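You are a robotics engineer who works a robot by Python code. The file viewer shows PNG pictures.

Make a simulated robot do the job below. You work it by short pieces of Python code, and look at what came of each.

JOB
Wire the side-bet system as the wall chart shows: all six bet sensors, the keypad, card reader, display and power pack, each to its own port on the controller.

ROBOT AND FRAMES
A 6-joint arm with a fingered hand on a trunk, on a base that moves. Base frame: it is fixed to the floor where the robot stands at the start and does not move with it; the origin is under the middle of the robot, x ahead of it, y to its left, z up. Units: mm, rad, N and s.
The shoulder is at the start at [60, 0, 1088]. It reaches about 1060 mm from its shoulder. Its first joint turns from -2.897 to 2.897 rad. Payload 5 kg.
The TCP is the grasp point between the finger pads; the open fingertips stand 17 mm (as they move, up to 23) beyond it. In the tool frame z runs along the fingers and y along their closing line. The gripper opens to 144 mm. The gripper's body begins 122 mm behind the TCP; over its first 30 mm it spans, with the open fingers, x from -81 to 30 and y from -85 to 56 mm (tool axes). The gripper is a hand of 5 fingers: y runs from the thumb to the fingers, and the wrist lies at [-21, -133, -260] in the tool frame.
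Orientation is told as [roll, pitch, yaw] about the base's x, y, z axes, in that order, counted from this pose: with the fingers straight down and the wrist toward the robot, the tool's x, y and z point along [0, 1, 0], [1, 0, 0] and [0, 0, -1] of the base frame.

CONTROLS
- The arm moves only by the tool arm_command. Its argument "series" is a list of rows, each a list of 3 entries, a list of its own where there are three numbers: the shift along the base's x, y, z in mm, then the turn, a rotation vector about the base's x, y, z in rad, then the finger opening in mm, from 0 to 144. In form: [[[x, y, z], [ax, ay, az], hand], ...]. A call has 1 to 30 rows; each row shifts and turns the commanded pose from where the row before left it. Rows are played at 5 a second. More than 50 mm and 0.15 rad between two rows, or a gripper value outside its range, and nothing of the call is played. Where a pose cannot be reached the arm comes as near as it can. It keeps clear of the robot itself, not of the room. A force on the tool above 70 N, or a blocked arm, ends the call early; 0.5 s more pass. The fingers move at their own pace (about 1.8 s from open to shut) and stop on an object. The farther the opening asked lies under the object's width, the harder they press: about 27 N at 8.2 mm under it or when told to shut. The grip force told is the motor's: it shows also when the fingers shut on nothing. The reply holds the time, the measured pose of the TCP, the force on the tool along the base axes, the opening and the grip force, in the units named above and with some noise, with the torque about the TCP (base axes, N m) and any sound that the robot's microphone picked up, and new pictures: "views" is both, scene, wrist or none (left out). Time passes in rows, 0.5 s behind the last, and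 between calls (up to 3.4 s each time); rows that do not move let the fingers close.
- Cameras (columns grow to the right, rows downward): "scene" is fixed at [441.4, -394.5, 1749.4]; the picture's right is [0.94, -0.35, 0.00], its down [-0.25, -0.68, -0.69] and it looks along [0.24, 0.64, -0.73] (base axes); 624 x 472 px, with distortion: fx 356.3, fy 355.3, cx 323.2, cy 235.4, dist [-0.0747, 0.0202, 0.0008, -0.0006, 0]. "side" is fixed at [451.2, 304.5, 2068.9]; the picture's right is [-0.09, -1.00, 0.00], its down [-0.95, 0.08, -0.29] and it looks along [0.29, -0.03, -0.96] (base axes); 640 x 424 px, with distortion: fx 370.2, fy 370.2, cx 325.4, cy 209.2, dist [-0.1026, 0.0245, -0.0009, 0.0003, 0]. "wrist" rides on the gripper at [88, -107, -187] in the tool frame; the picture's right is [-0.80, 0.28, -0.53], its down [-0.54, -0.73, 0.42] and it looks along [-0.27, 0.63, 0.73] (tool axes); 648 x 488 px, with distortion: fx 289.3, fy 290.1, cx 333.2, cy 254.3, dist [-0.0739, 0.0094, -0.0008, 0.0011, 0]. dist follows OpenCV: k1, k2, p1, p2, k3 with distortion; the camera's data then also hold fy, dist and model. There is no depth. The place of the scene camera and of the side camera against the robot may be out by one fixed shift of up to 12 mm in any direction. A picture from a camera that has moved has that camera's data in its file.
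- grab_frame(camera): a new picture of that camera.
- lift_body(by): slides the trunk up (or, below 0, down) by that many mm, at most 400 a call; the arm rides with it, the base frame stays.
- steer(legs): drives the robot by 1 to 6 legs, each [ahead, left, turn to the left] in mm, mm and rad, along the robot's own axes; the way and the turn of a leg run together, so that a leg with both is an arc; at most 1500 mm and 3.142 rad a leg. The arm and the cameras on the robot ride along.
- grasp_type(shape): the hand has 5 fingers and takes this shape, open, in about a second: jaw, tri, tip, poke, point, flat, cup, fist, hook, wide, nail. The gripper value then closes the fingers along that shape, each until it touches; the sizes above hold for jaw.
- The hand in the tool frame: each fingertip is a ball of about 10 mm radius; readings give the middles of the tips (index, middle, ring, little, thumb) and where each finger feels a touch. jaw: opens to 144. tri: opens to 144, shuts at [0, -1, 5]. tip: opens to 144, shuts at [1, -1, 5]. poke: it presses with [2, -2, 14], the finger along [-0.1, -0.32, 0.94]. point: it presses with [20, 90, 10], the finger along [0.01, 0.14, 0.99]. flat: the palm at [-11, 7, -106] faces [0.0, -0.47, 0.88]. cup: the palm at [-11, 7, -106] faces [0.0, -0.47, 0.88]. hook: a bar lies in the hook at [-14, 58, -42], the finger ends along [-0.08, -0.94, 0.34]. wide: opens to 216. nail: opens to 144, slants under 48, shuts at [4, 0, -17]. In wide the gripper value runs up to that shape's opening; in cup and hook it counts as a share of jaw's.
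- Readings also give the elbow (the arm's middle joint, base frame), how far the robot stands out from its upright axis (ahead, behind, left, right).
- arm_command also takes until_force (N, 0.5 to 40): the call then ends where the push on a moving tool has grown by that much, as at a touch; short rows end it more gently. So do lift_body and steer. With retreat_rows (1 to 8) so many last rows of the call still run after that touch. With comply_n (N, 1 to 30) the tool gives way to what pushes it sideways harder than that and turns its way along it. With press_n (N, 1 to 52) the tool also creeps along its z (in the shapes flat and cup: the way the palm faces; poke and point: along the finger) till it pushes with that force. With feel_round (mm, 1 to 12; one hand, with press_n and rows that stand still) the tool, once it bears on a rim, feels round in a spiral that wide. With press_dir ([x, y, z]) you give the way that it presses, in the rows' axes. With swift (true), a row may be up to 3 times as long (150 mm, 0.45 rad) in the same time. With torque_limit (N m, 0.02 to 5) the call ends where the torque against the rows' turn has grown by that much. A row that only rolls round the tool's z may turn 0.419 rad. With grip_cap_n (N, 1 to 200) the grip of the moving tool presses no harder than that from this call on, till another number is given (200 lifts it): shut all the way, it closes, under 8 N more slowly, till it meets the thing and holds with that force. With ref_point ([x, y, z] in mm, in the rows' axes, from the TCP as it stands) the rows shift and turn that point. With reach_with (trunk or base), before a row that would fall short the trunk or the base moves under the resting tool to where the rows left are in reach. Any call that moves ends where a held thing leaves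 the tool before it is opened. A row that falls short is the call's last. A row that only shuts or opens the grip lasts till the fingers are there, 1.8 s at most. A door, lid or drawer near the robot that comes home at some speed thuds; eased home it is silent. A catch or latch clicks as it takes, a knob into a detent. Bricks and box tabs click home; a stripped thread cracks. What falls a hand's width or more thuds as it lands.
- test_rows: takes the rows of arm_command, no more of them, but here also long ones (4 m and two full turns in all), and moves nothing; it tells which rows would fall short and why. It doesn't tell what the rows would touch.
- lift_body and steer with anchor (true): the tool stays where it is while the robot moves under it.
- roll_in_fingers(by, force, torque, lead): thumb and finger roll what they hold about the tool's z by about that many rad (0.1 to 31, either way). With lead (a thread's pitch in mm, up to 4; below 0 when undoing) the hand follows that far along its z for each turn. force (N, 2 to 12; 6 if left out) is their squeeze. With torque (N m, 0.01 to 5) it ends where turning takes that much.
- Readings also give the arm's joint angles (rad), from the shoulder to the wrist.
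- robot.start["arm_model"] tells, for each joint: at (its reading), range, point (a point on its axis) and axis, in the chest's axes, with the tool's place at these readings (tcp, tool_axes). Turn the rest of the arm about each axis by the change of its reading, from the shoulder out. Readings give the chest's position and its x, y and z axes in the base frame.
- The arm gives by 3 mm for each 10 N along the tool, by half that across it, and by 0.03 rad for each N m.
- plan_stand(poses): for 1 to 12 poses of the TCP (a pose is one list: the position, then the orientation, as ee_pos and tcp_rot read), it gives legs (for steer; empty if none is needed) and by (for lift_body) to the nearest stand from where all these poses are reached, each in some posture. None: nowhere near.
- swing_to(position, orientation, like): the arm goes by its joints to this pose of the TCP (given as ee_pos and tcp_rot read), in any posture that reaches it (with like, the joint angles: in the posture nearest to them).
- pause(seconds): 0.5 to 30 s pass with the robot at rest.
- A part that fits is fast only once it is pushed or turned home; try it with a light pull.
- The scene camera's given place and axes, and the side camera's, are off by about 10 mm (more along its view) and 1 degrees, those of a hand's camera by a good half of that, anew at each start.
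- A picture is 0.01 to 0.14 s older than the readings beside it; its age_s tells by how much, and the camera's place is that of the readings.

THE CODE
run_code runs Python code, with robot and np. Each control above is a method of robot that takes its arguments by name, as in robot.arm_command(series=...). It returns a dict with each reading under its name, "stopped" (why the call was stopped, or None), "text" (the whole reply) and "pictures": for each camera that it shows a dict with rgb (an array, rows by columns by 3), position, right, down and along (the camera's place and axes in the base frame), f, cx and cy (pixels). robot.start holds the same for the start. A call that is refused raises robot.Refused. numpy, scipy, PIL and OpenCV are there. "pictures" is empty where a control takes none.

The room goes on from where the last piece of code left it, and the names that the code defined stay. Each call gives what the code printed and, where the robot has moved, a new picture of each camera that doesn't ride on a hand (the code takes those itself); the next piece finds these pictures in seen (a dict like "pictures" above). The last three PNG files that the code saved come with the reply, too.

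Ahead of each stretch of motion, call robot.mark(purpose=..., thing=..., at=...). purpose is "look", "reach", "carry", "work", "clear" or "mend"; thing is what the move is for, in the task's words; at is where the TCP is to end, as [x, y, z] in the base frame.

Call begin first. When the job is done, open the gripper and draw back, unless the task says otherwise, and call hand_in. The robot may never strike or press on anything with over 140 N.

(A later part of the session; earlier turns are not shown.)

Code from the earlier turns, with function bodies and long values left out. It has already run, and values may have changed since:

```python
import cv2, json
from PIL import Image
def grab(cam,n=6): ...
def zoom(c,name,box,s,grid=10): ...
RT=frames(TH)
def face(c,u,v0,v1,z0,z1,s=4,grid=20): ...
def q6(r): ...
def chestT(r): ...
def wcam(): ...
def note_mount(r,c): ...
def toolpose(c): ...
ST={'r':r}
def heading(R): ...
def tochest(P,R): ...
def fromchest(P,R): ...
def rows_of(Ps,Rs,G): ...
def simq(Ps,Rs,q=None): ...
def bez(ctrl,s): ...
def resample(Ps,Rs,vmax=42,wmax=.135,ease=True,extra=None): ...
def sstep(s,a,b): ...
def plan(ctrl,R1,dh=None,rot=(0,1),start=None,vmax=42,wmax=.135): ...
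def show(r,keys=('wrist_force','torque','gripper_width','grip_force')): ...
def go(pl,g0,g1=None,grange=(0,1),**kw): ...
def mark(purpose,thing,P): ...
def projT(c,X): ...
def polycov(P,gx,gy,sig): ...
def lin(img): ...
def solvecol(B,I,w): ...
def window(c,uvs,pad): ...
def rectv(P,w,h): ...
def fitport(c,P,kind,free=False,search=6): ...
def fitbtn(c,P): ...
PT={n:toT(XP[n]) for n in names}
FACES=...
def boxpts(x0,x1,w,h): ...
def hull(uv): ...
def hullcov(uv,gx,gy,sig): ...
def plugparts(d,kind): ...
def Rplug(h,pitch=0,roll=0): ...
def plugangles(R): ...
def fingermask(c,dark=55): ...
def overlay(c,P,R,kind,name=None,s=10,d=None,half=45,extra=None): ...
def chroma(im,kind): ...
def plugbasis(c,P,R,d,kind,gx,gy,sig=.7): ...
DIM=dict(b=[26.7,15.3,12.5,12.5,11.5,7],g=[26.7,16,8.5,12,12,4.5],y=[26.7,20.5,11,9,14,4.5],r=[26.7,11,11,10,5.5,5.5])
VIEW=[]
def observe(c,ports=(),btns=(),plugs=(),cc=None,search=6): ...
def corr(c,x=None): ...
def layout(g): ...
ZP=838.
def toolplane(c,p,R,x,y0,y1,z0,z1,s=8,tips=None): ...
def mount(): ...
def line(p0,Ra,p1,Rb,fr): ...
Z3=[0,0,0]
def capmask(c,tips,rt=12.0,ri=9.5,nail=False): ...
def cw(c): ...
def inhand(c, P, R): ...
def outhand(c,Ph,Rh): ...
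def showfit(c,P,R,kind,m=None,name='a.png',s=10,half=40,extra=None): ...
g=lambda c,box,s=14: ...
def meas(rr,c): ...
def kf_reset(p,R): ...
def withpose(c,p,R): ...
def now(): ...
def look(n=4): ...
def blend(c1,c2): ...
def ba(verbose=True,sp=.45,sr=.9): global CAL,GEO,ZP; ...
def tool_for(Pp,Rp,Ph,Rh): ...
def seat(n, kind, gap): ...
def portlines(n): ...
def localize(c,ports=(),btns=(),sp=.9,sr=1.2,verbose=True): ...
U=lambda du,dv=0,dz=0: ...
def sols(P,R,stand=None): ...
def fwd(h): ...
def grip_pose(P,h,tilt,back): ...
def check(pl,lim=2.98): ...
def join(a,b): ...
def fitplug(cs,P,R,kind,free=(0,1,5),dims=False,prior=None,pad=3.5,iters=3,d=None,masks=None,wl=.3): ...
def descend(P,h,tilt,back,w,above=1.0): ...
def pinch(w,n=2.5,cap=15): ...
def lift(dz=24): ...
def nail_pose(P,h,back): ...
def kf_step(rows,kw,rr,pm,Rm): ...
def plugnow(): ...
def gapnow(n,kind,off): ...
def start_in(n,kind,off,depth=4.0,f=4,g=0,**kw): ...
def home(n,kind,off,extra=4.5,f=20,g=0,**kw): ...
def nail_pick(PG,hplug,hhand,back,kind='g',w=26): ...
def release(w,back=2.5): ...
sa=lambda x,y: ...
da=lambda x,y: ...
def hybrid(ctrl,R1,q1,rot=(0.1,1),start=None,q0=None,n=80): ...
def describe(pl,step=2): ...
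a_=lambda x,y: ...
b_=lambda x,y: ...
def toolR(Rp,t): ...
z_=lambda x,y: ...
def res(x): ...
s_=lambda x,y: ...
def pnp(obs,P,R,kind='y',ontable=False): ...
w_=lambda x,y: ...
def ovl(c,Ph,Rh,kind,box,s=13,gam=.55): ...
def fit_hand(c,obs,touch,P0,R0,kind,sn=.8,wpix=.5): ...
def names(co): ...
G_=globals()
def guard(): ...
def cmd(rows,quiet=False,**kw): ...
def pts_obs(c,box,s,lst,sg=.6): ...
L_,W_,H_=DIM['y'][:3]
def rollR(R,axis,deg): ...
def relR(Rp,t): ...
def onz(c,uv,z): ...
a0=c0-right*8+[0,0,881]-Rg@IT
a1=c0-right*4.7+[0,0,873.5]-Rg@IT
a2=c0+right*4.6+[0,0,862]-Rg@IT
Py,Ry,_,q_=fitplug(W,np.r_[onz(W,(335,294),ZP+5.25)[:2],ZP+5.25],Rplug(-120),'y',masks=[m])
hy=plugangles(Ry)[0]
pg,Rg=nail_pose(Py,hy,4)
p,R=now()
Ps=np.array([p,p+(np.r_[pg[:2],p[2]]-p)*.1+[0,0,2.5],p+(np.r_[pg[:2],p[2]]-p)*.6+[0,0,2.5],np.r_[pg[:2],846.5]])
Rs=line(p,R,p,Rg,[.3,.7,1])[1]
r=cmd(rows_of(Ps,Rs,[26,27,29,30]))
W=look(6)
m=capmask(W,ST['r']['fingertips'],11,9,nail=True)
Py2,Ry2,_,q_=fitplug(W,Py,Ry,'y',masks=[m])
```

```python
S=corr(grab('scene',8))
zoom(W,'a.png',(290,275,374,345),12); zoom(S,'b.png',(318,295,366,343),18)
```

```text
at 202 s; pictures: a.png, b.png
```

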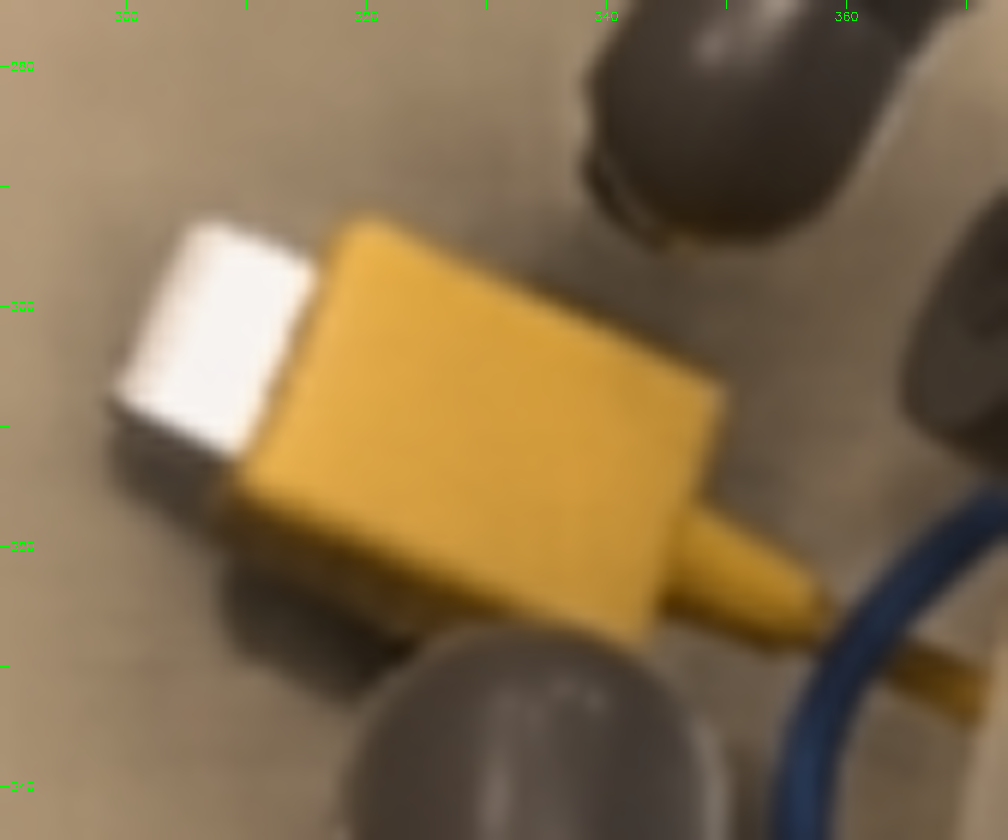

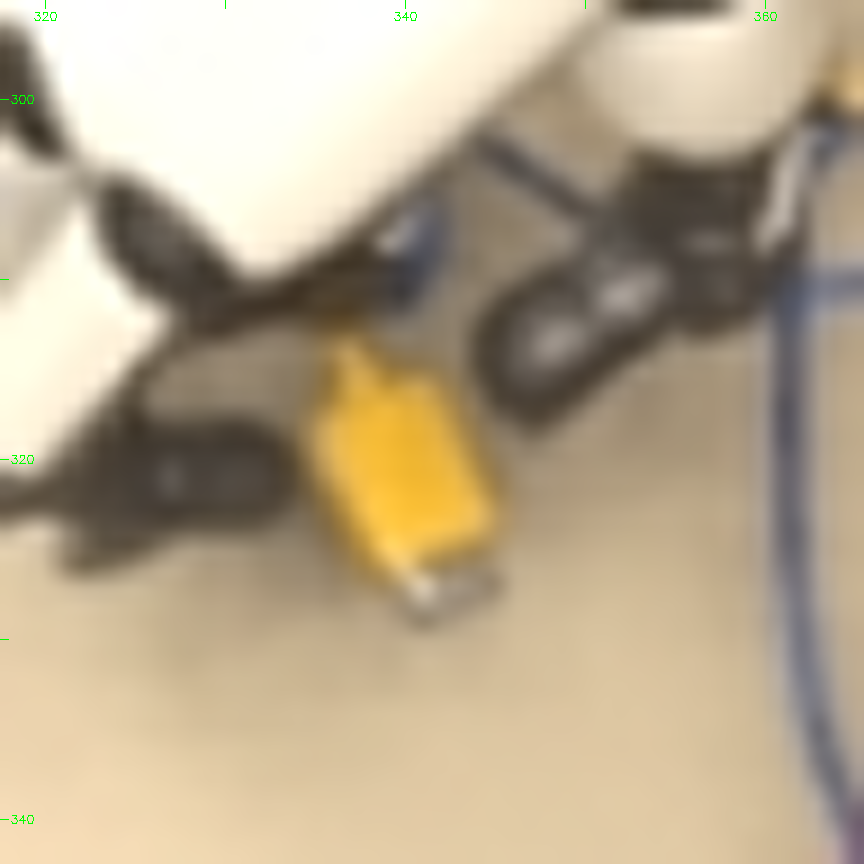

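```python
o1=pts_obs(W,(290,275),12,[((L_/2,-W_/2,H_/2),(358,208)),((L_/2,W_/2,H_/2),(238,487)),((-L_/2,-W_/2,H_/2),(733,385)),((-L_/2,W_/2,H_/2),(645,655)),((L_/2+9,-7,2.25),(205,215)),((L_/2+9,7,2.25),(115,397)),((L_/2,W_/2,-H_/2),(205,520)),((-L_/2-10,0,0),(812,618))])
o2=pts_obs(S,(318,295),18,[((L_/2,W_/2,H_/2),(505,530)),((-L_/2,W_/2,H_/2),(435,368)),((-L_/2,-W_/2,H_/2),(308,425)),((0,0,0),(397,478))],.6)
Py,Ry,f_=pnp([o1,o2],Py2+[0,0,3],Rplug(-105,-12,0),'y',ontable=True); print(Py,plugangles(Ry),f_.round(1))
print((Py+np.vstack(plugparts(DIM['y'],'y')[:2])@Ry.T)[:,2].round(1))
overlay(W,Py,Ry,'y','a.png',s=12,half=40); overlay(S,Py,Ry,'y','b.png',s=16,half=24)
```

```text
[ 663.15 -141.7   852.62] [-110.36  -17.38   -3.59] [ 0.2  0.6  0.5 -0.8 -0.7 -0.7 -2.1  0.3  0.2 -0.2  0.9 -0.2  0.9  2.7 -2.1 -1.5 -0.3 -0.9  0.7 -0.3  1.6 -2.2  0.8 -0.7  0.1 -0.   0.  -0.   0.1 -0.1 -0.3]
[852.2 862.2 850.9 860.9 844.3 854.3 843.1 853.1 847.  851.3 846.1 850.4 844.3 848.6 843.4 847.7]
at 202 s; pictures: a.png, b.png
```

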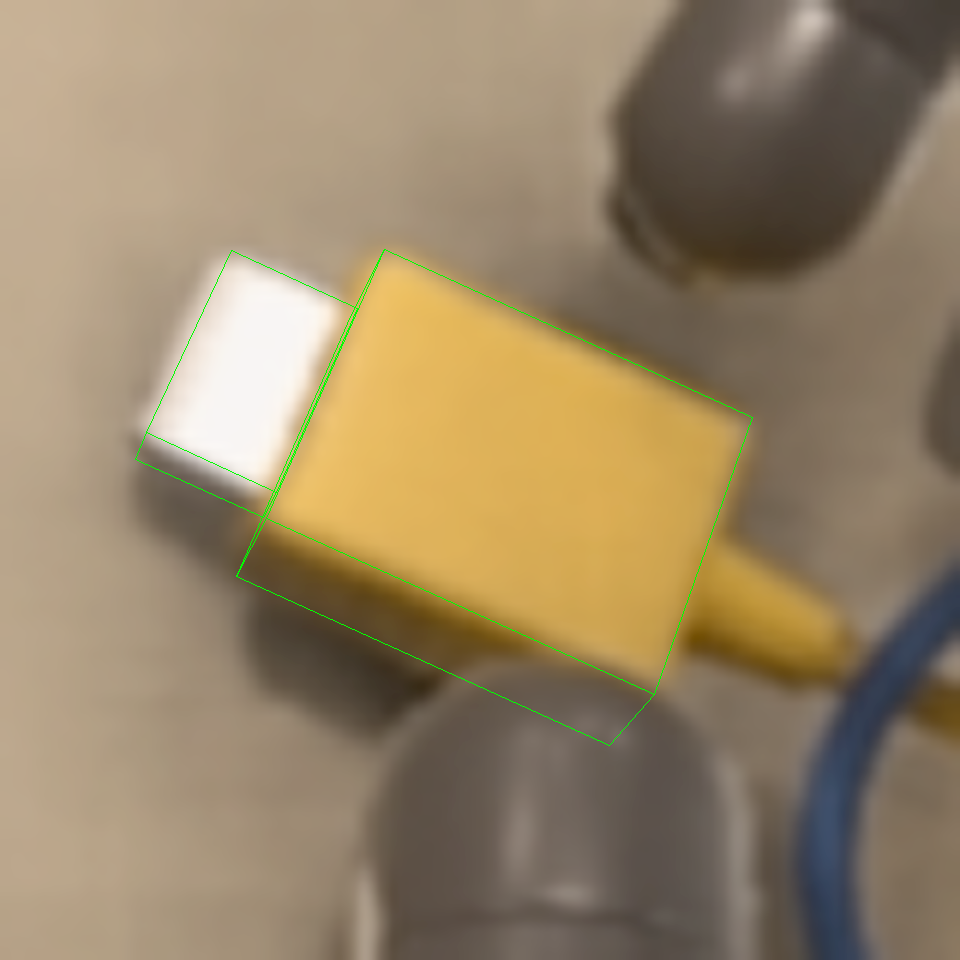

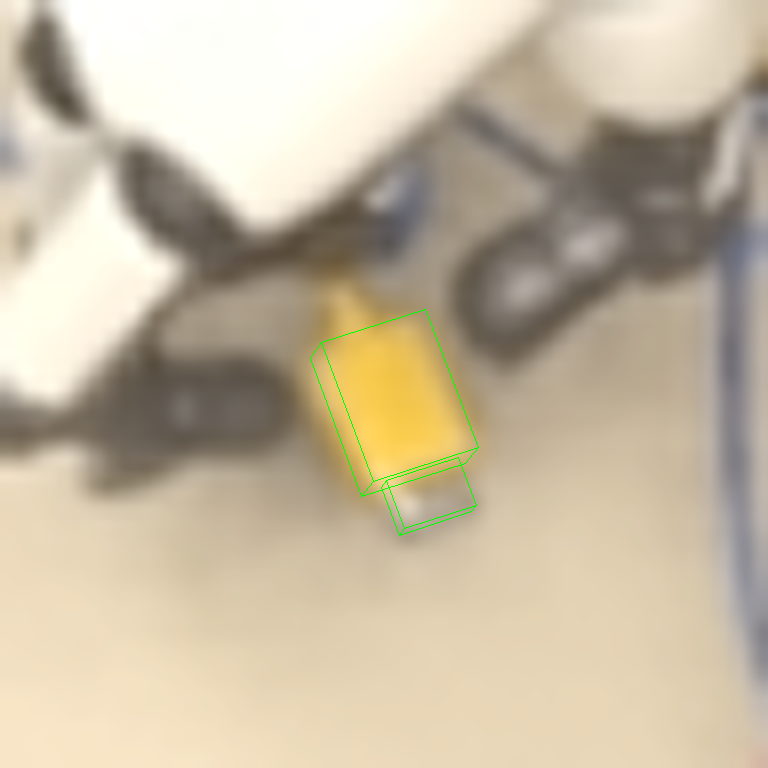

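```python
hy=-109.5; Ry=Rplug(hy,-18,0); pg,Rg=nail_pose(Py,hy,4.5); pg[2]=835.3; p,R=now()
Ps,Rs,_=line(p,R,pg,Rg,[.25,.55,.85,1]); Ps[1:,:2]=p[:2]+(pg[:2]-p[:2])*np.array([.6,1,1,1])[:,None]
r=cmd(rows_of(Ps,Rs,[30]*5),until_force=2)
Wa=look(4)
r=cmd([[Z3,Z3,0],[Z3,Z3,0]],grip_cap_n=9); print(r['fingertips'])
W=look(8)
Image.fromarray(np.hstack([overlay(Wa,Py,Ry,'y',s=9,half=40),overlay(W,Py,Ry,'y',s=9,half=40)])).save('a.png')
```

```text
t 203.4 stop None | tcp [ 665.04 -133.99  835.61] h -109.47 z-axis [ 0.01 -0.  ] | [0.0, -0.7, 1.4] [0.01, 0.06, 0.01] 31.0 0.0 q [ 0.5   0.71  1.57 -0.67  1.82  2.44]
    ['touch: [[8.0, 21.2, -4.6], -, -, -, -]', "joints allow a turn about the tool's z of: [0.873, -2.618]"]
t 205.1 stop None | tcp [ 665.06 -134.1   835.75] h -109.43 z-axis [ 0.02 -0.  ] | [0.4, 0.3, 0.3] [-0.01, 0.03, -0.02] 15.5 8.9 q [ 0.5   0.71  1.57 -0.67  1.82  2.44]
    ['mean force: [-0.06, -0.05, 0.32]', 'touch: [[3.5, 9.7, -15.6], -, -, -, [3.2, -10.4, -18.0]]', "joints allow a turn about the tool's z of: [0.873, -2.618]"]
[[3.5, 17.2, -15.7], [-11.8, -6.5, -78.2], [-35.3, -9.8, -88.1], [-51.5, -9.1, -96.6], [3.2, -20.0, -17.8]]
at 205 s; pictures: scene, side, a.png
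```

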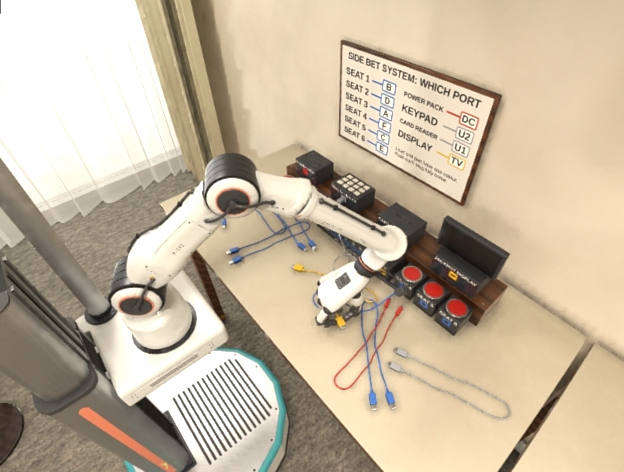

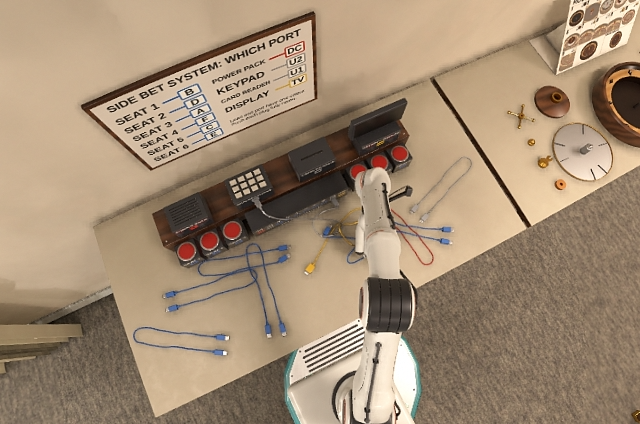

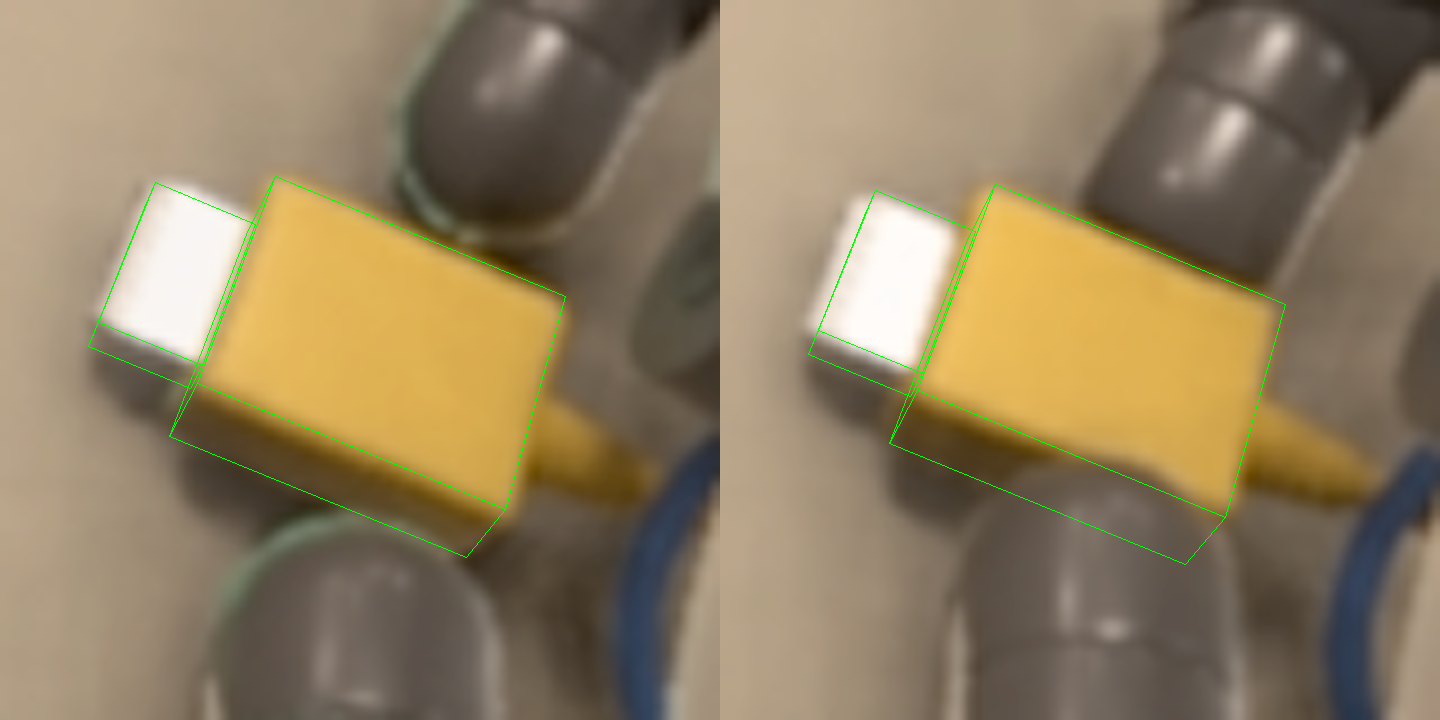

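```python
m=capmask(W,ST['r']['fingertips'],11,9,nail=True)
Py1,Ry1,_,q_=fitplug(W,Py,Ry,'y',masks=[m],iters=2); print(Py1,plugangles(Ry1),q_)
Ph,Rh=inhand(W,Py1,Rplug(plugangles(Ry1)[0],-18,0)); print('in hand',Ph); Wg=W
off=np.array([.6,-.35,.07])
pt,Rt_=tool_for(seat('JD','y',10)+off,np.eye(3),Ph,Rh); p,R=now(); print(pt,heading(Rt_))
pl=plan([p+[0,0,70],[720,-230,940],pt+[-110,0,8],pt],Rt_,rot=(.1,.85),vmax=34); ok=check(pl); describe(pl,3)
mark('carry','yellow plug to the display port',pt)
r=go(pl,0,grip_cap_n=20); print(r['fingertips'])
W=look(8); Image.fromarray(cv2.resize(W['rgb'],None,fx=2,fy=2,interpolation=cv2.INTER_CUBIC)).save('w.png')
box=(290,275,374,355)
Image.fromarray(np.hstack([ovl(Wg,Ph,Rh,'y',box,9),ovl(W,Ph,Rh,'y',box,9)])).save('a.png')
```

```text
[ 662.42 -142.31  852.62] [-106.46  -17.98    0.94] 1.1452780988618585
in hand [  8.44  -0.16 -16.68]
[ 916.1  -289.16  944.86] -3.054536436319065
rows 20 maxerr 0.0 max dq 0.13 qmax [ 0.52  0.71  1.81 -0.67  1.96  2.44] qmin [ 0.39  0.39  1.44 -1.14  0.68  1.56] end [ 0.48  0.63  1.44 -0.97  0.78  1.56]
0 [ 665. -134.  836.] h -109 lean 0 wrist [ 797. -159. 1096.] cam [ 737. -252. 1023.] [ 0.5   0.71  1.57 -0.67  1.82  2.44]
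3 [ 681. -158.  889.] h -101 lean 1 wrist [ 816. -157. 1149.] cam [ 770. -260. 1078.] [ 0.49  0.67  1.48 -0.84  1.96  2.27]
6 [ 704. -186.  911.] h -80 lean 5 wrist [ 826. -119. 1169.] cam [ 821. -237. 1106.] [ 0.42  0.62  1.51 -1.    1.85  2.1 ]
9 [ 728. -211.  925.] h -58 lean 9 wrist [ 807.  -90. 1180.] cam [ 849. -204. 1124.] [ 0.39  0.53  1.62 -1.08  1.59  2.02]
12 [ 757. -235.  935.] h -36 lean 12 wrist [ 772.  -85. 1186.] cam [ 855. -177. 1137.] [ 0.41  0.44  1.75 -1.13  1.25  1.95]
15 [ 797. -260.  943.] h -15 lean 16 wrist [ 740. -112. 1189.] cam [ 854. -167. 1148.] [ 0.48  0.39  1.81 -1.12  0.86  1.84]
18 [ 881. -287.  947.] h -3 lean 18 wrist [ 787. -153. 1190.] cam [ 911. -184. 1153.] [ 0.5   0.54  1.58 -0.99  0.72  1.61]
20 [ 916. -289.  945.] h -3 lean 18 wrist [ 822. -155. 1188.] cam [ 947. -187. 1151.] [ 0.48  0.63  1.44 -0.97  0.78  1.56]
t 209.6 stop None | tcp [ 915.85 -289.43  944.78] h -3.08 z-axis [17.64  0.1 ] | [-0.1, 0.8, 0.3] [-0.03, -0.01, -0.02] 14.1 19.8 q [ 0.48  0.63  1.44 -0.96  0.78  1.55]
    ['touch: [[4.5, 9.1, -15.9], -, -, -, [4.6, -12.3, -17.6]]', "joints allow a turn about the tool's z of: [1.047, -0.524]"]
[[4.8, 16.2, -16.0], [-12.2, -3.3, -82.9], [-36.8, -5.6, -92.2], [-52.8, -8.6, -99.7], [3.2, -20.0, -17.8]]
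at 210 s; pictures: scene, side, w.png, a.png
```

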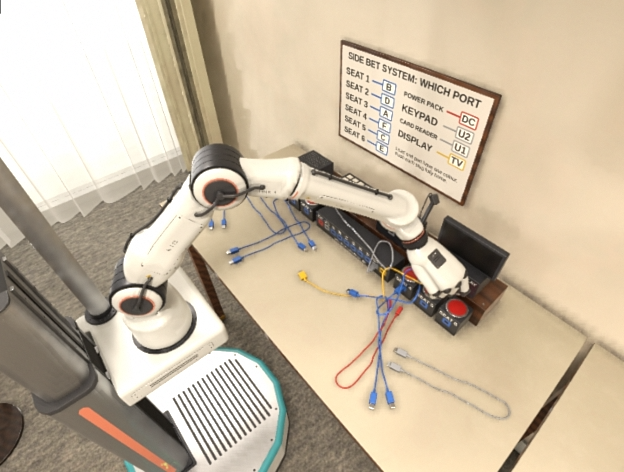

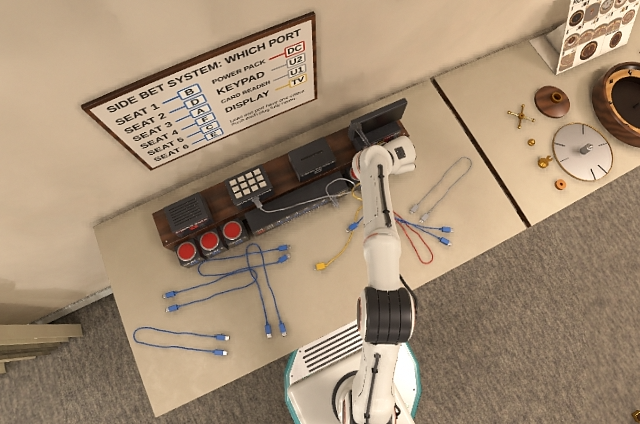

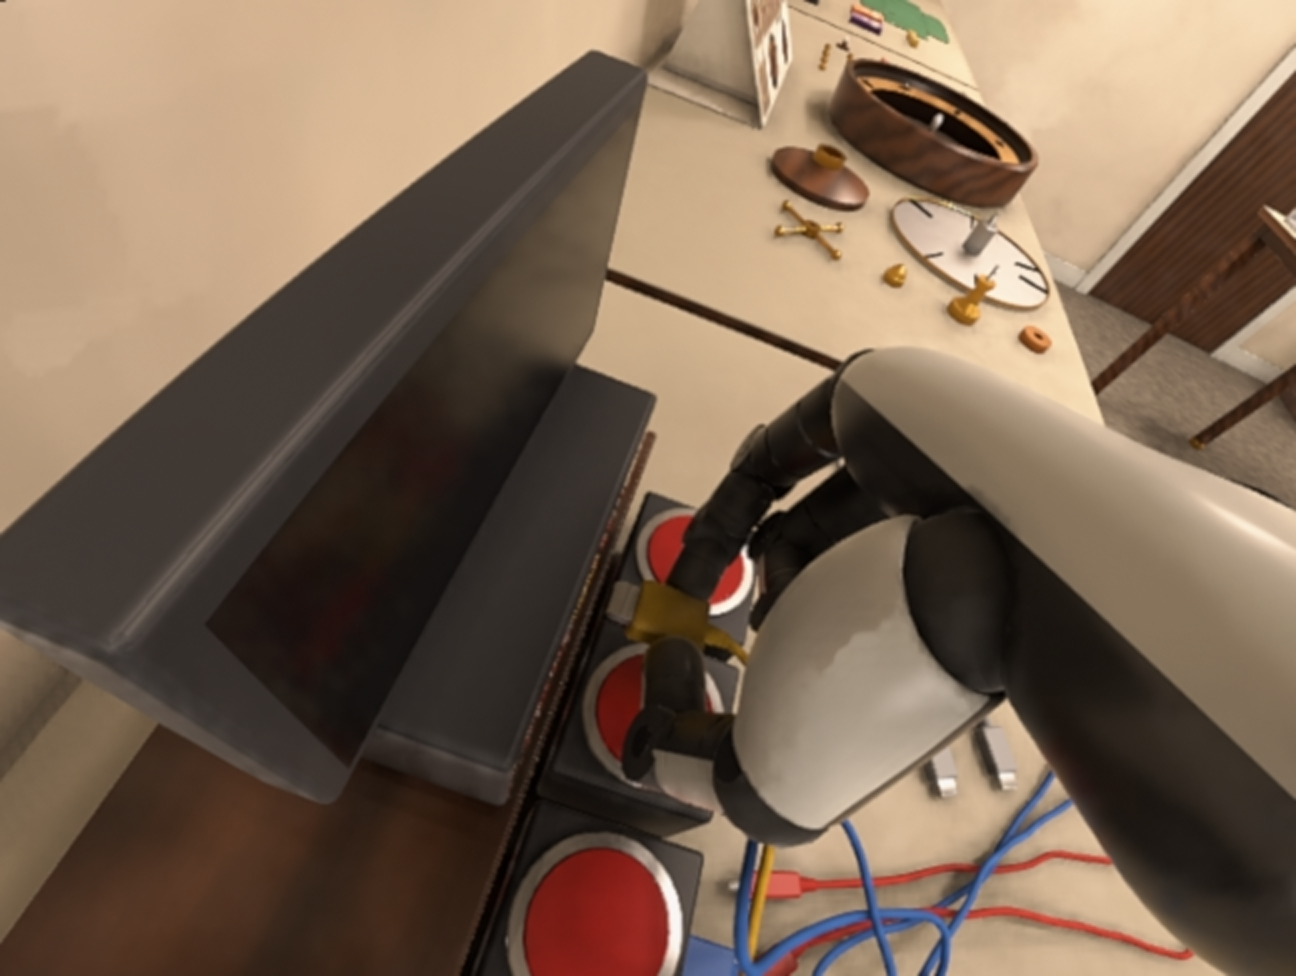

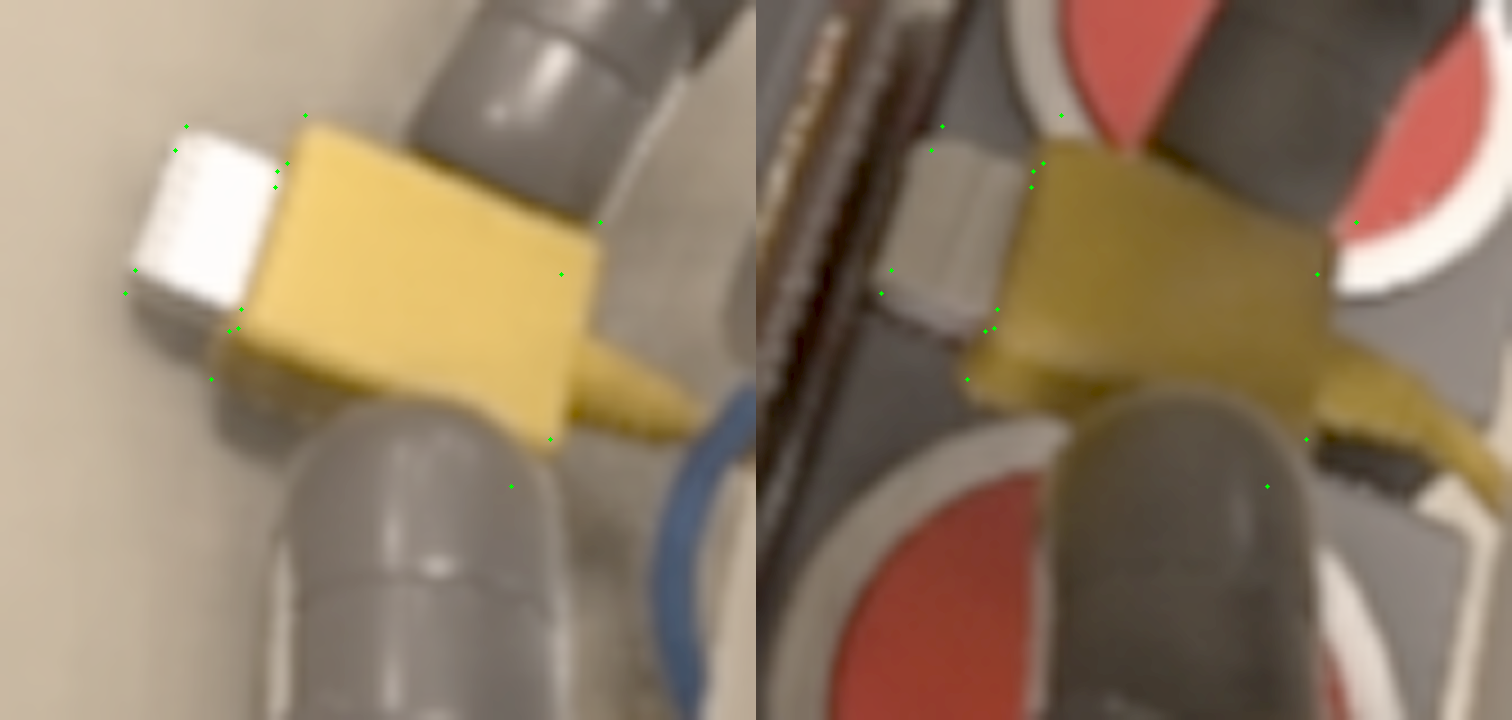

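```python
m=capmask(W,ST['r']['fingertips'],11,9,nail=True)
Pn,Rn=outhand(W,Ph,Rh)
for fr in((0,1,5),(0,1,4,5),(0,1,3,4,5)):
    Pa,Ra,_,q_=fitplug(W,Pn,Rn,'y',free=fr,masks=[m],iters=2); print(fr,inhand(W,Pa,Ra)[0],plugangles(Ra),q_)
o1=pts_obs(W,(290,275),9,[((L_/2,-W_/2,H_/2),(1040-756,135)),((-L_/2,-W_/2,H_/2),(1342-756,235)),((L_/2+9,-7,2.25),(922-756,135)),((L_/2+9,7,-2.25),(872-756,305)),((L_/2,W_/2,-H_/2),(958-756,392))])
o0=pts_obs(Wg,(290,275),9,[((L_/2,-W_/2,H_/2),(305,118)),((-L_/2,-W_/2,H_/2),(606,232)),((L_/2+9,-7,2.25),(183,125)),((L_/2+9,7,-2.25),(122,295)),((L_/2,W_/2,-H_/2),(211,380))])
print(np.array(o1[2])-np.array(o0[2]))
Wl,x_=localize(W,(),('bt4',))
box=(292,280,366,340)
zoom(dict(W,rgb=(255*(W['rgb']/255.)**.55).astype(np.uint8)),'a.png',box,14); zoom(dict(Wg,rgb=(255*(Wg['rgb']/255.)**.8).astype(np.uint8)),'b.png',box,14)
```

```text
(0, 1, 5) [  9.07  -1.36 -16.46] [ 0.64 -0.13  0.11] 1.812806727182438
(0, 1, 4, 5) [  9.31  -1.41 -16.38] [1.75 4.11 0.  ] 1.7471507782379605
(0, 1, 3, 4, 5) [  9.15  -1.45 -16.43] [ 0.63  2.94 13.36] 1.6256386938663208
[[-2.33  1.89]
 [-2.22  0.33]
 [-1.89  1.11]
 [-0.67  1.11]
 [-1.    1.33]]
loc [-0.2   0.39  0.03  0.02  0.01  0.03] {'bt4': [0.4, 1.5]}
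at 210 s; pictures: a.png, b.png
```

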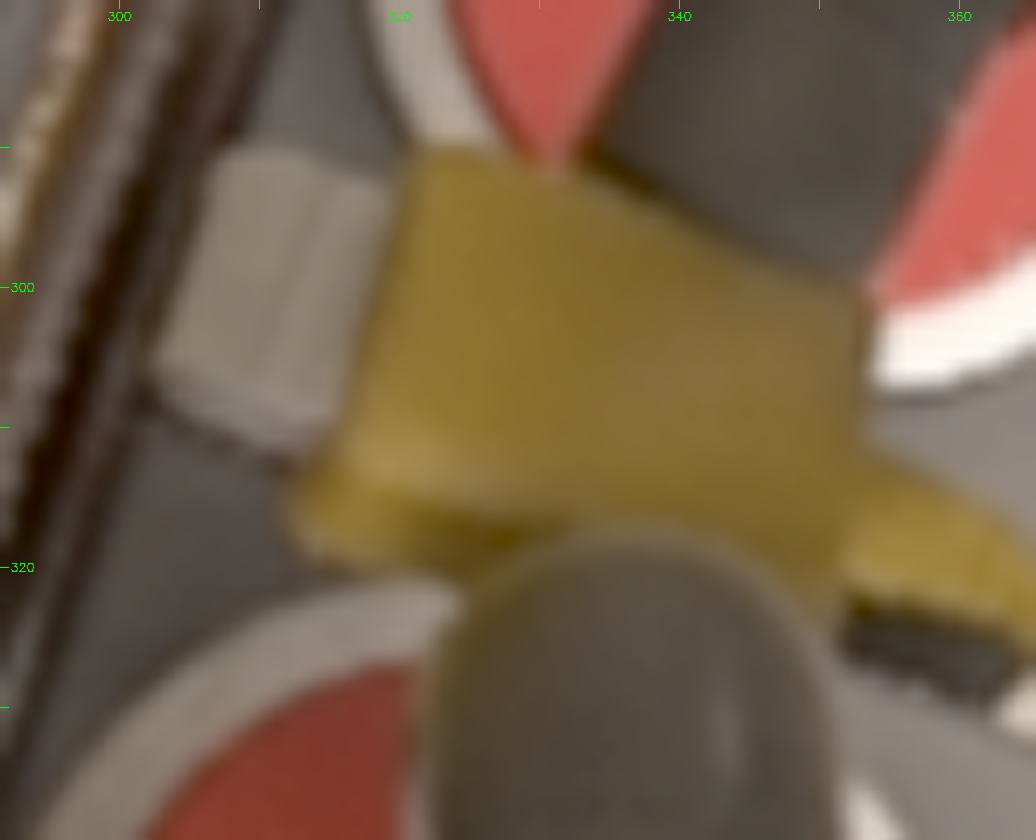

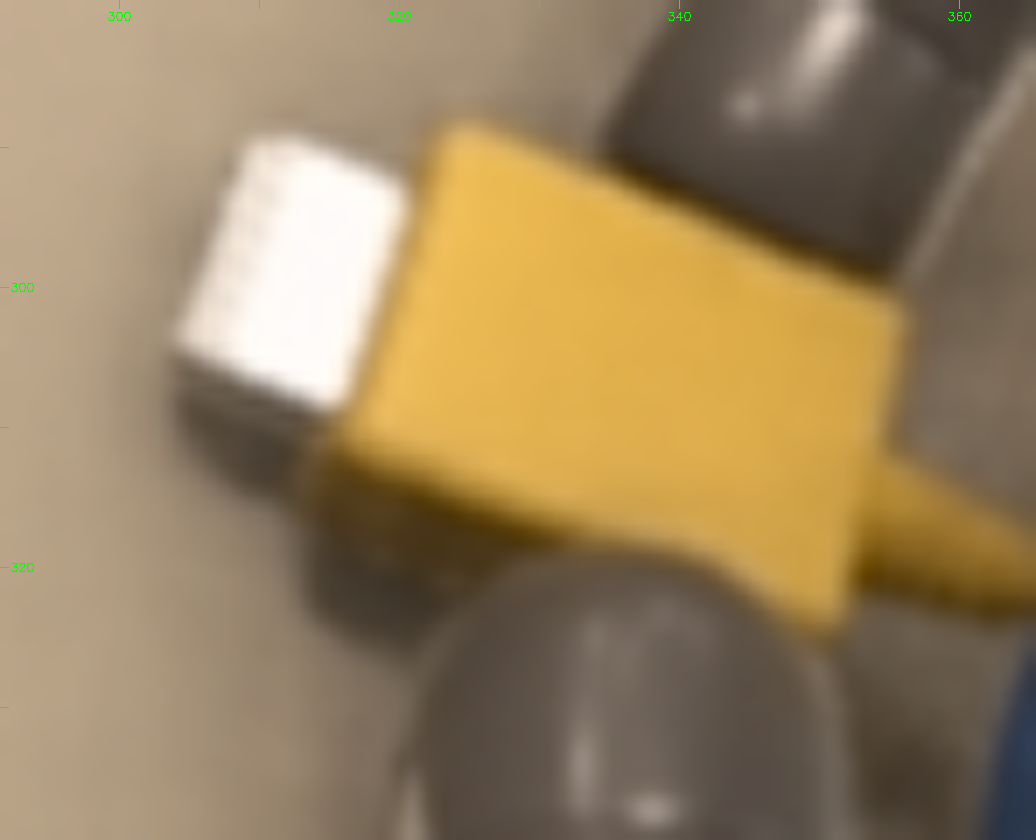

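```python
Pa,Ra,_,q_=fitplug(W,Pn,Rn,'y',free=(0,1,5),masks=[m],iters=2)
Ph,Rh=inhand(W,Pa,Rplug(plugangles(Ra)[0]+.4,0,0)); off=np.array([.5,-.37,0.])
mark('work','yellow plug into the display port',tool_for(seat('JD','y',-9)+off,np.eye(3),Ph,Rh)[0])
r=start_in('JD','y',off,6,4.5); print(r['fingertips'])
W=look(6); zoom(dict(W,rgb=(255*(W['rgb']/255.)**.55).astype(np.uint8)),'a.png',(282,270,376,350),11)
```

```text
err [ 9.66 -0.58  0.1 ] [ 1.04 -0.   -0.  ]
t 212.0 stop stopped in row 8: the force on the tool changed by as much as was asked; the commanded pose now lies on the row's line, as far along as the tool got | tcp [ 926.26 -290.    944.6 ] h -3.09 z-axis [17.64  0.12] | [-2.3, -0.4, -1.1] [0.02, -0.05, 0.0] 14.1 20.3 q [ 0.48  0.66  1.4  -0.96  0.8   1.54]
    ['touch: [[4.7, 8.8, -16.1], -, -, -, [3.6, -11.0, -18.1]]', "joints allow a turn about the tool's z of: [0.873, -0.698]", "stopped in row 8: the force on the tool changed by as much as was asked; the commanded pose now lies on the row's line, as far along as the tool got"]
   tip depth 0.7
[[4.8, 16.2, -16.0], [-12.2, -3.3, -82.9], [-36.8, -5.6, -92.2], [-52.8, -8.6, -99.7], [1.9, -20.1, -18.1]]
at 212 s; pictures: scene, side, a.png
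```

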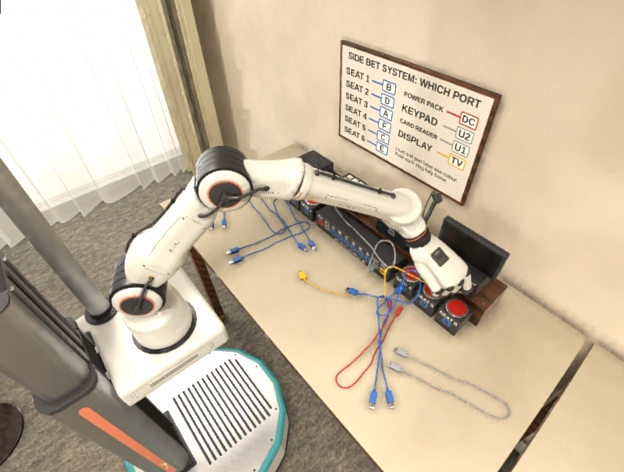

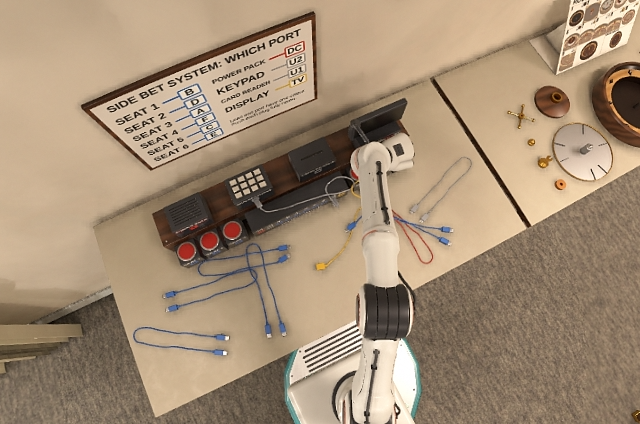

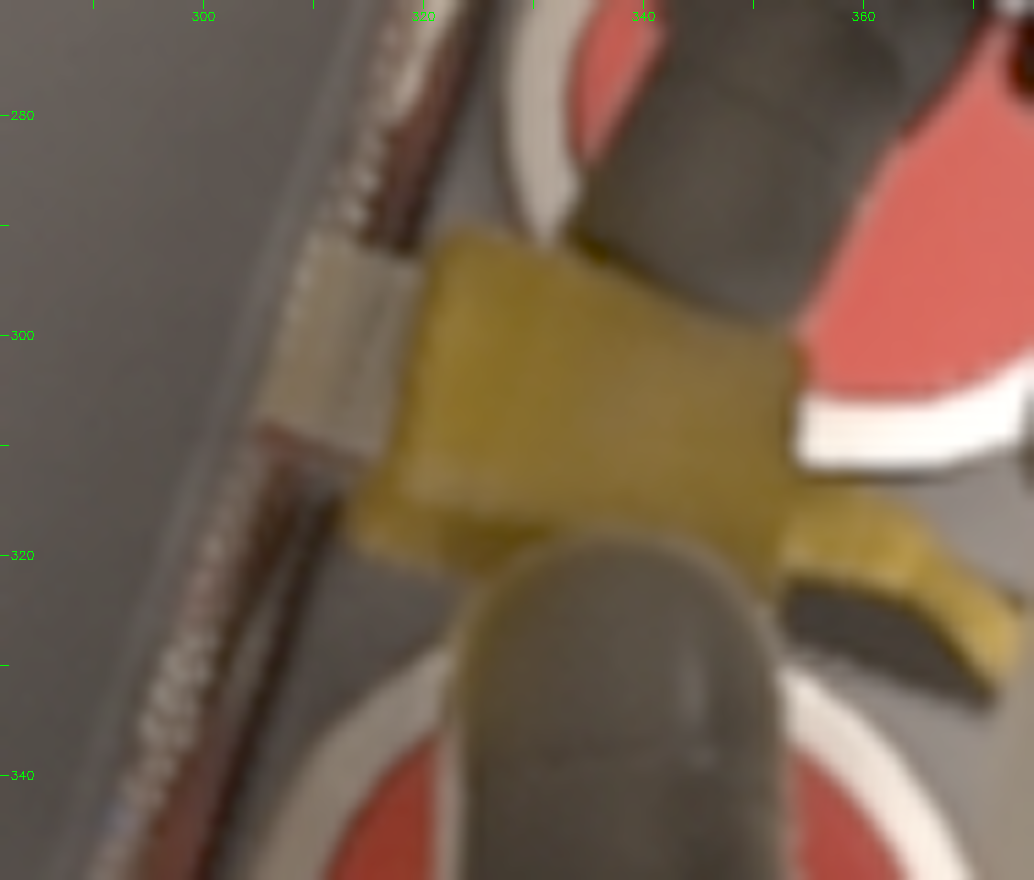

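```python
W=look(24); W34=W; S=corr(grab('scene',16)); D=corr(grab('side',16))
box=(285,260,345,350); s=11
im=cv2.resize(W['rgb'][box[1]:box[3],box[0]:box[2]],None,fx=s,fy=s,interpolation=cv2.INTER_CUBIC).astype(float)
g=im.mean(2,keepdims=True); im2=np.clip((g+(im-g)*2.5)*2.6,0,255).astype(np.uint8); im3=im2.copy()
for X in portlines('JD'): cv2.polylines(im3,[np.round((projT(W,X)-box[:2]+.5)*s).astype(np.int32)],True,(0,255,0),1)
Image.fromarray(np.hstack([im2,im3])).save('a.png')
uv=projT(S,PT['JD']); zoom(S,'b.png',(int(uv[0])-35,int(uv[1])-30,int(uv[0])+35,int(uv[1])+30),13)
print(PT['JD'],PT['KP'],PT['CR'],PT['PP'],[k for k,v in G_.items() if isinstance(v,dict) and 'rgb' in v])
print(VIEW.keys() if isinstance(VIEW,dict) else len(VIEW))
```

```text
[ 950.52 -289.1   963.26] [951.38 159.09 963.22] [950.96 -60.18 963.24] [951.78 368.36 963.2 ] ['S0', 'D0', 'W0', 'c', 'W1', 'S1', 'D1', 'W2', 'W2b', 'W2c', 'W3', 'W4', 'S2', 'S2g', 'D2', 'W5', 'W6', 'W7', 'W8', 'W', 'W9', 'c2', 'V4', 'V5', 'V8', 'V3', 'W10', 'cc', 'W11', 'W12', 'S', 'W13', 'W14', 'W15', 'W16', 'D', 'W17', 'W18', 'W19', 'W20', 'W21', 'W22', 'W23', 'W24', 'W25', 'W26', 'W27', 'W28', 'W29', 'W30', 'W31', 'W32', 'W_prev', 'W33', 'Wa', 'Wg', 'Wl', 'W34']
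6
at 212 s; pictures: a.png, b.png
```

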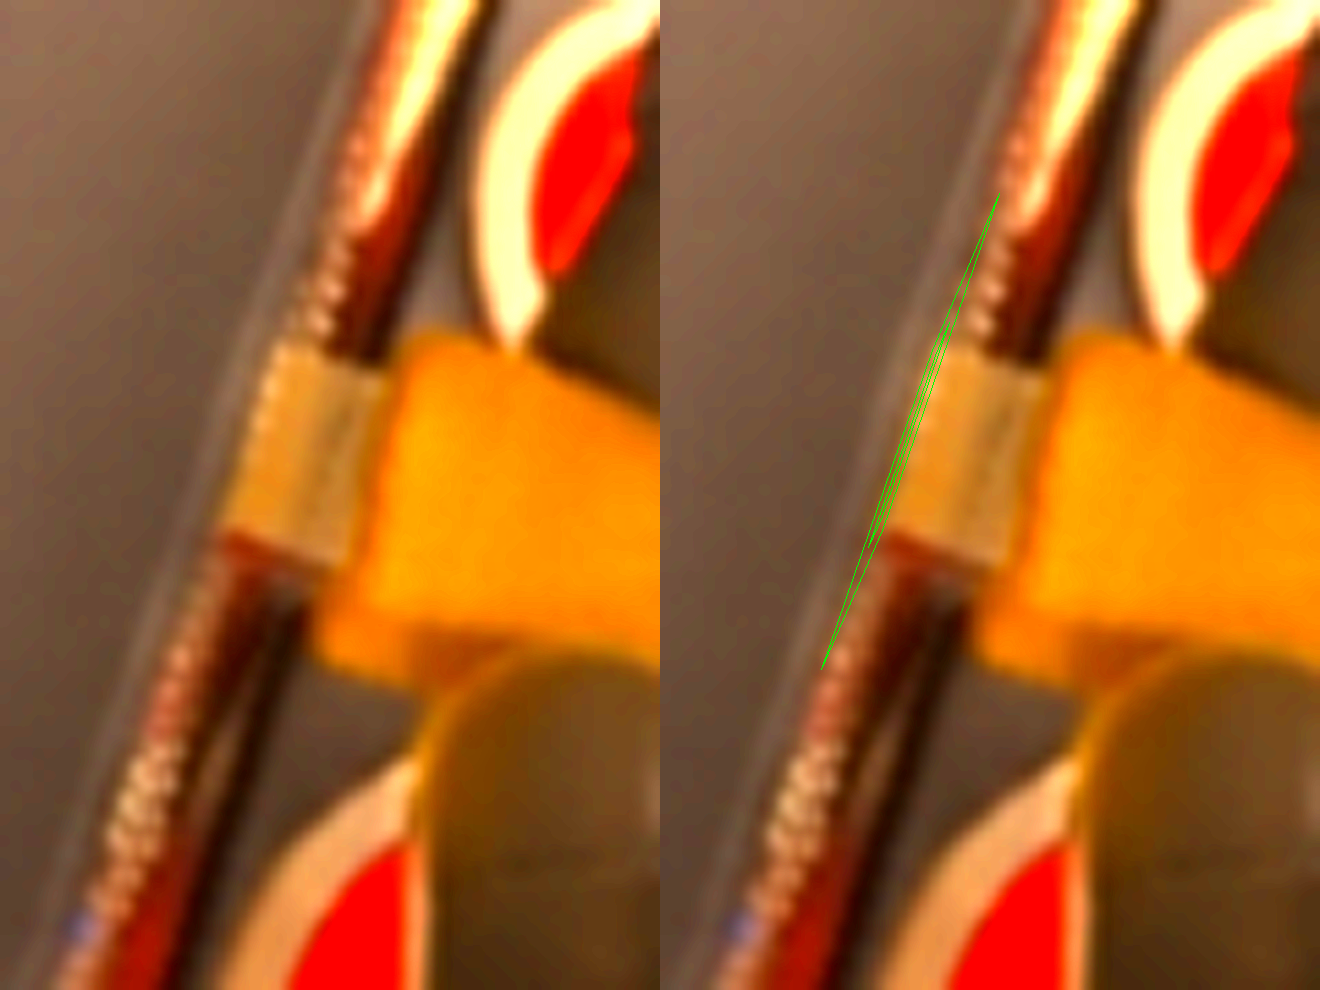

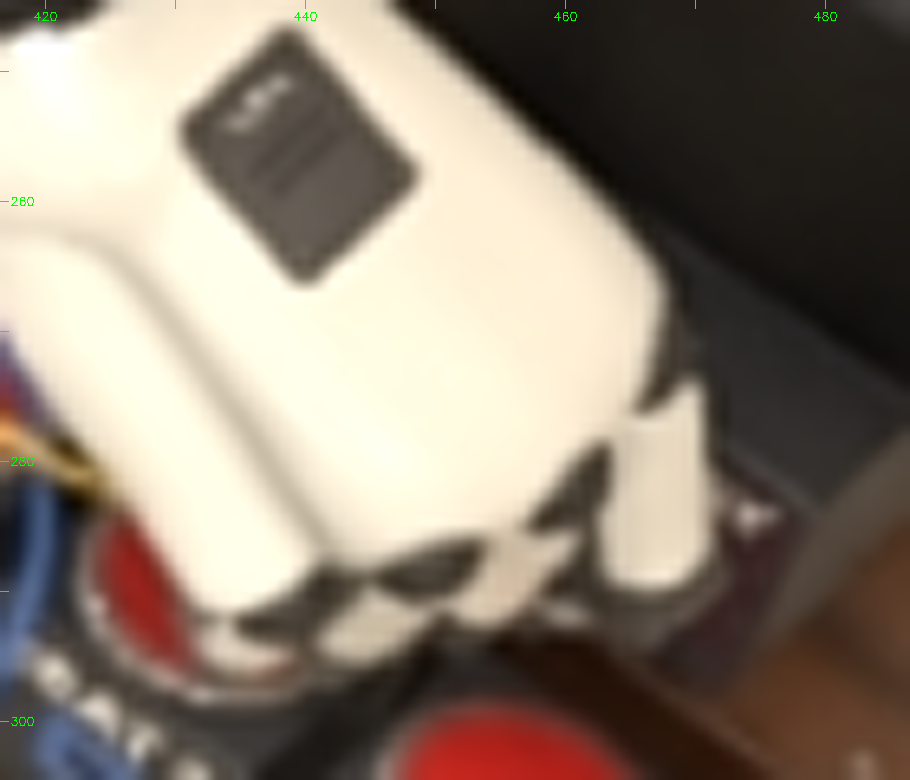

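```python
box=(292,280,362,340)
def ovl2(c,Ph,Rh,kind,box,s=13,gam=.55,extra=()):
    im=(255*(cv2.resize(c['rgb'][box[1]:box[3],box[0]:box[2]],None,fx=s,fy=s,interpolation=cv2.INTER_CUBIC)/255.)**gam).astype(np.uint8)
    P,R=outhand(c,Ph,Rh); cl=R.T@(RT@c['position']-P); T=lambda uv:np.round((uv-box[:2]+.5)*s).astype(np.int32)
    for X in plugparts(DIM[kind],kind)[:2]:
        uv=projT(c,P+X@R.T)
        if len(X)==8:
            for f,n in FACES:
                if np.dot(cl-X[f].mean(0),n)>0: cv2.polylines(im,[T(uv[f])],True,(0,255,0),1)
        else: cv2.polylines(im,[T(hull(uv))],True,(0,255,0),1)
    for X in extra: cv2.polylines(im,[T(projT(c,X))],True,(255,0,255),1)
    return im
Image.fromarray(np.hstack([ovl2(Wl,Ph,Rh,'y',box,11),ovl2(W34,Ph,Rh,'y',box,11,extra=portlines('JD'))])).save('a.png')
for k_ in ['W%d'%i for i in range(10,33)]:
    c_=G_[k_]
    if 'raw' not in c_: continue
    o_=RT@c_['position']; d_=PT['JD']-o_; uv=projT(c_,PT['JD'])
    if d_[0]>25 and 20<uv[0]<628 and 20<uv[1]<468 and (RT@np.array(c_['along']))@d_>0:
        try:
            P_,uv_,x_,q_=fitport(c_,PT['JD'],'y',search=4); print(k_,o_.round(0),uv.round(0),'dist %.0f'%np.linalg.norm(d_),(P_-PT['JD']).round(2),round(q_,3))
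        except Exception as e: print(k_,e)
```

```text
W16 [ 881.  233. 1157.] [310.  33.] dist 561 [ 0.   16.33  5.82] 0.475
W19 [ 917.   32. 1054.] [358.  32.] dist 335 [ 0.   10.38  3.12] 0.57
W20 [ 735.   90. 1206.] [597. 314.] dist 499 [ 0.   24.67  6.4 ] 0.129
W30 [ 863. -158. 1158.] [161. 212.] dist 250 [ 0.   -0.09  1.1 ] 0.112
W32 [ 922. -173. 1158.] [222. 265.] dist 229 [ 0.    5.07 10.4 ] 0.301
at 212 s; pictures: a.png
```

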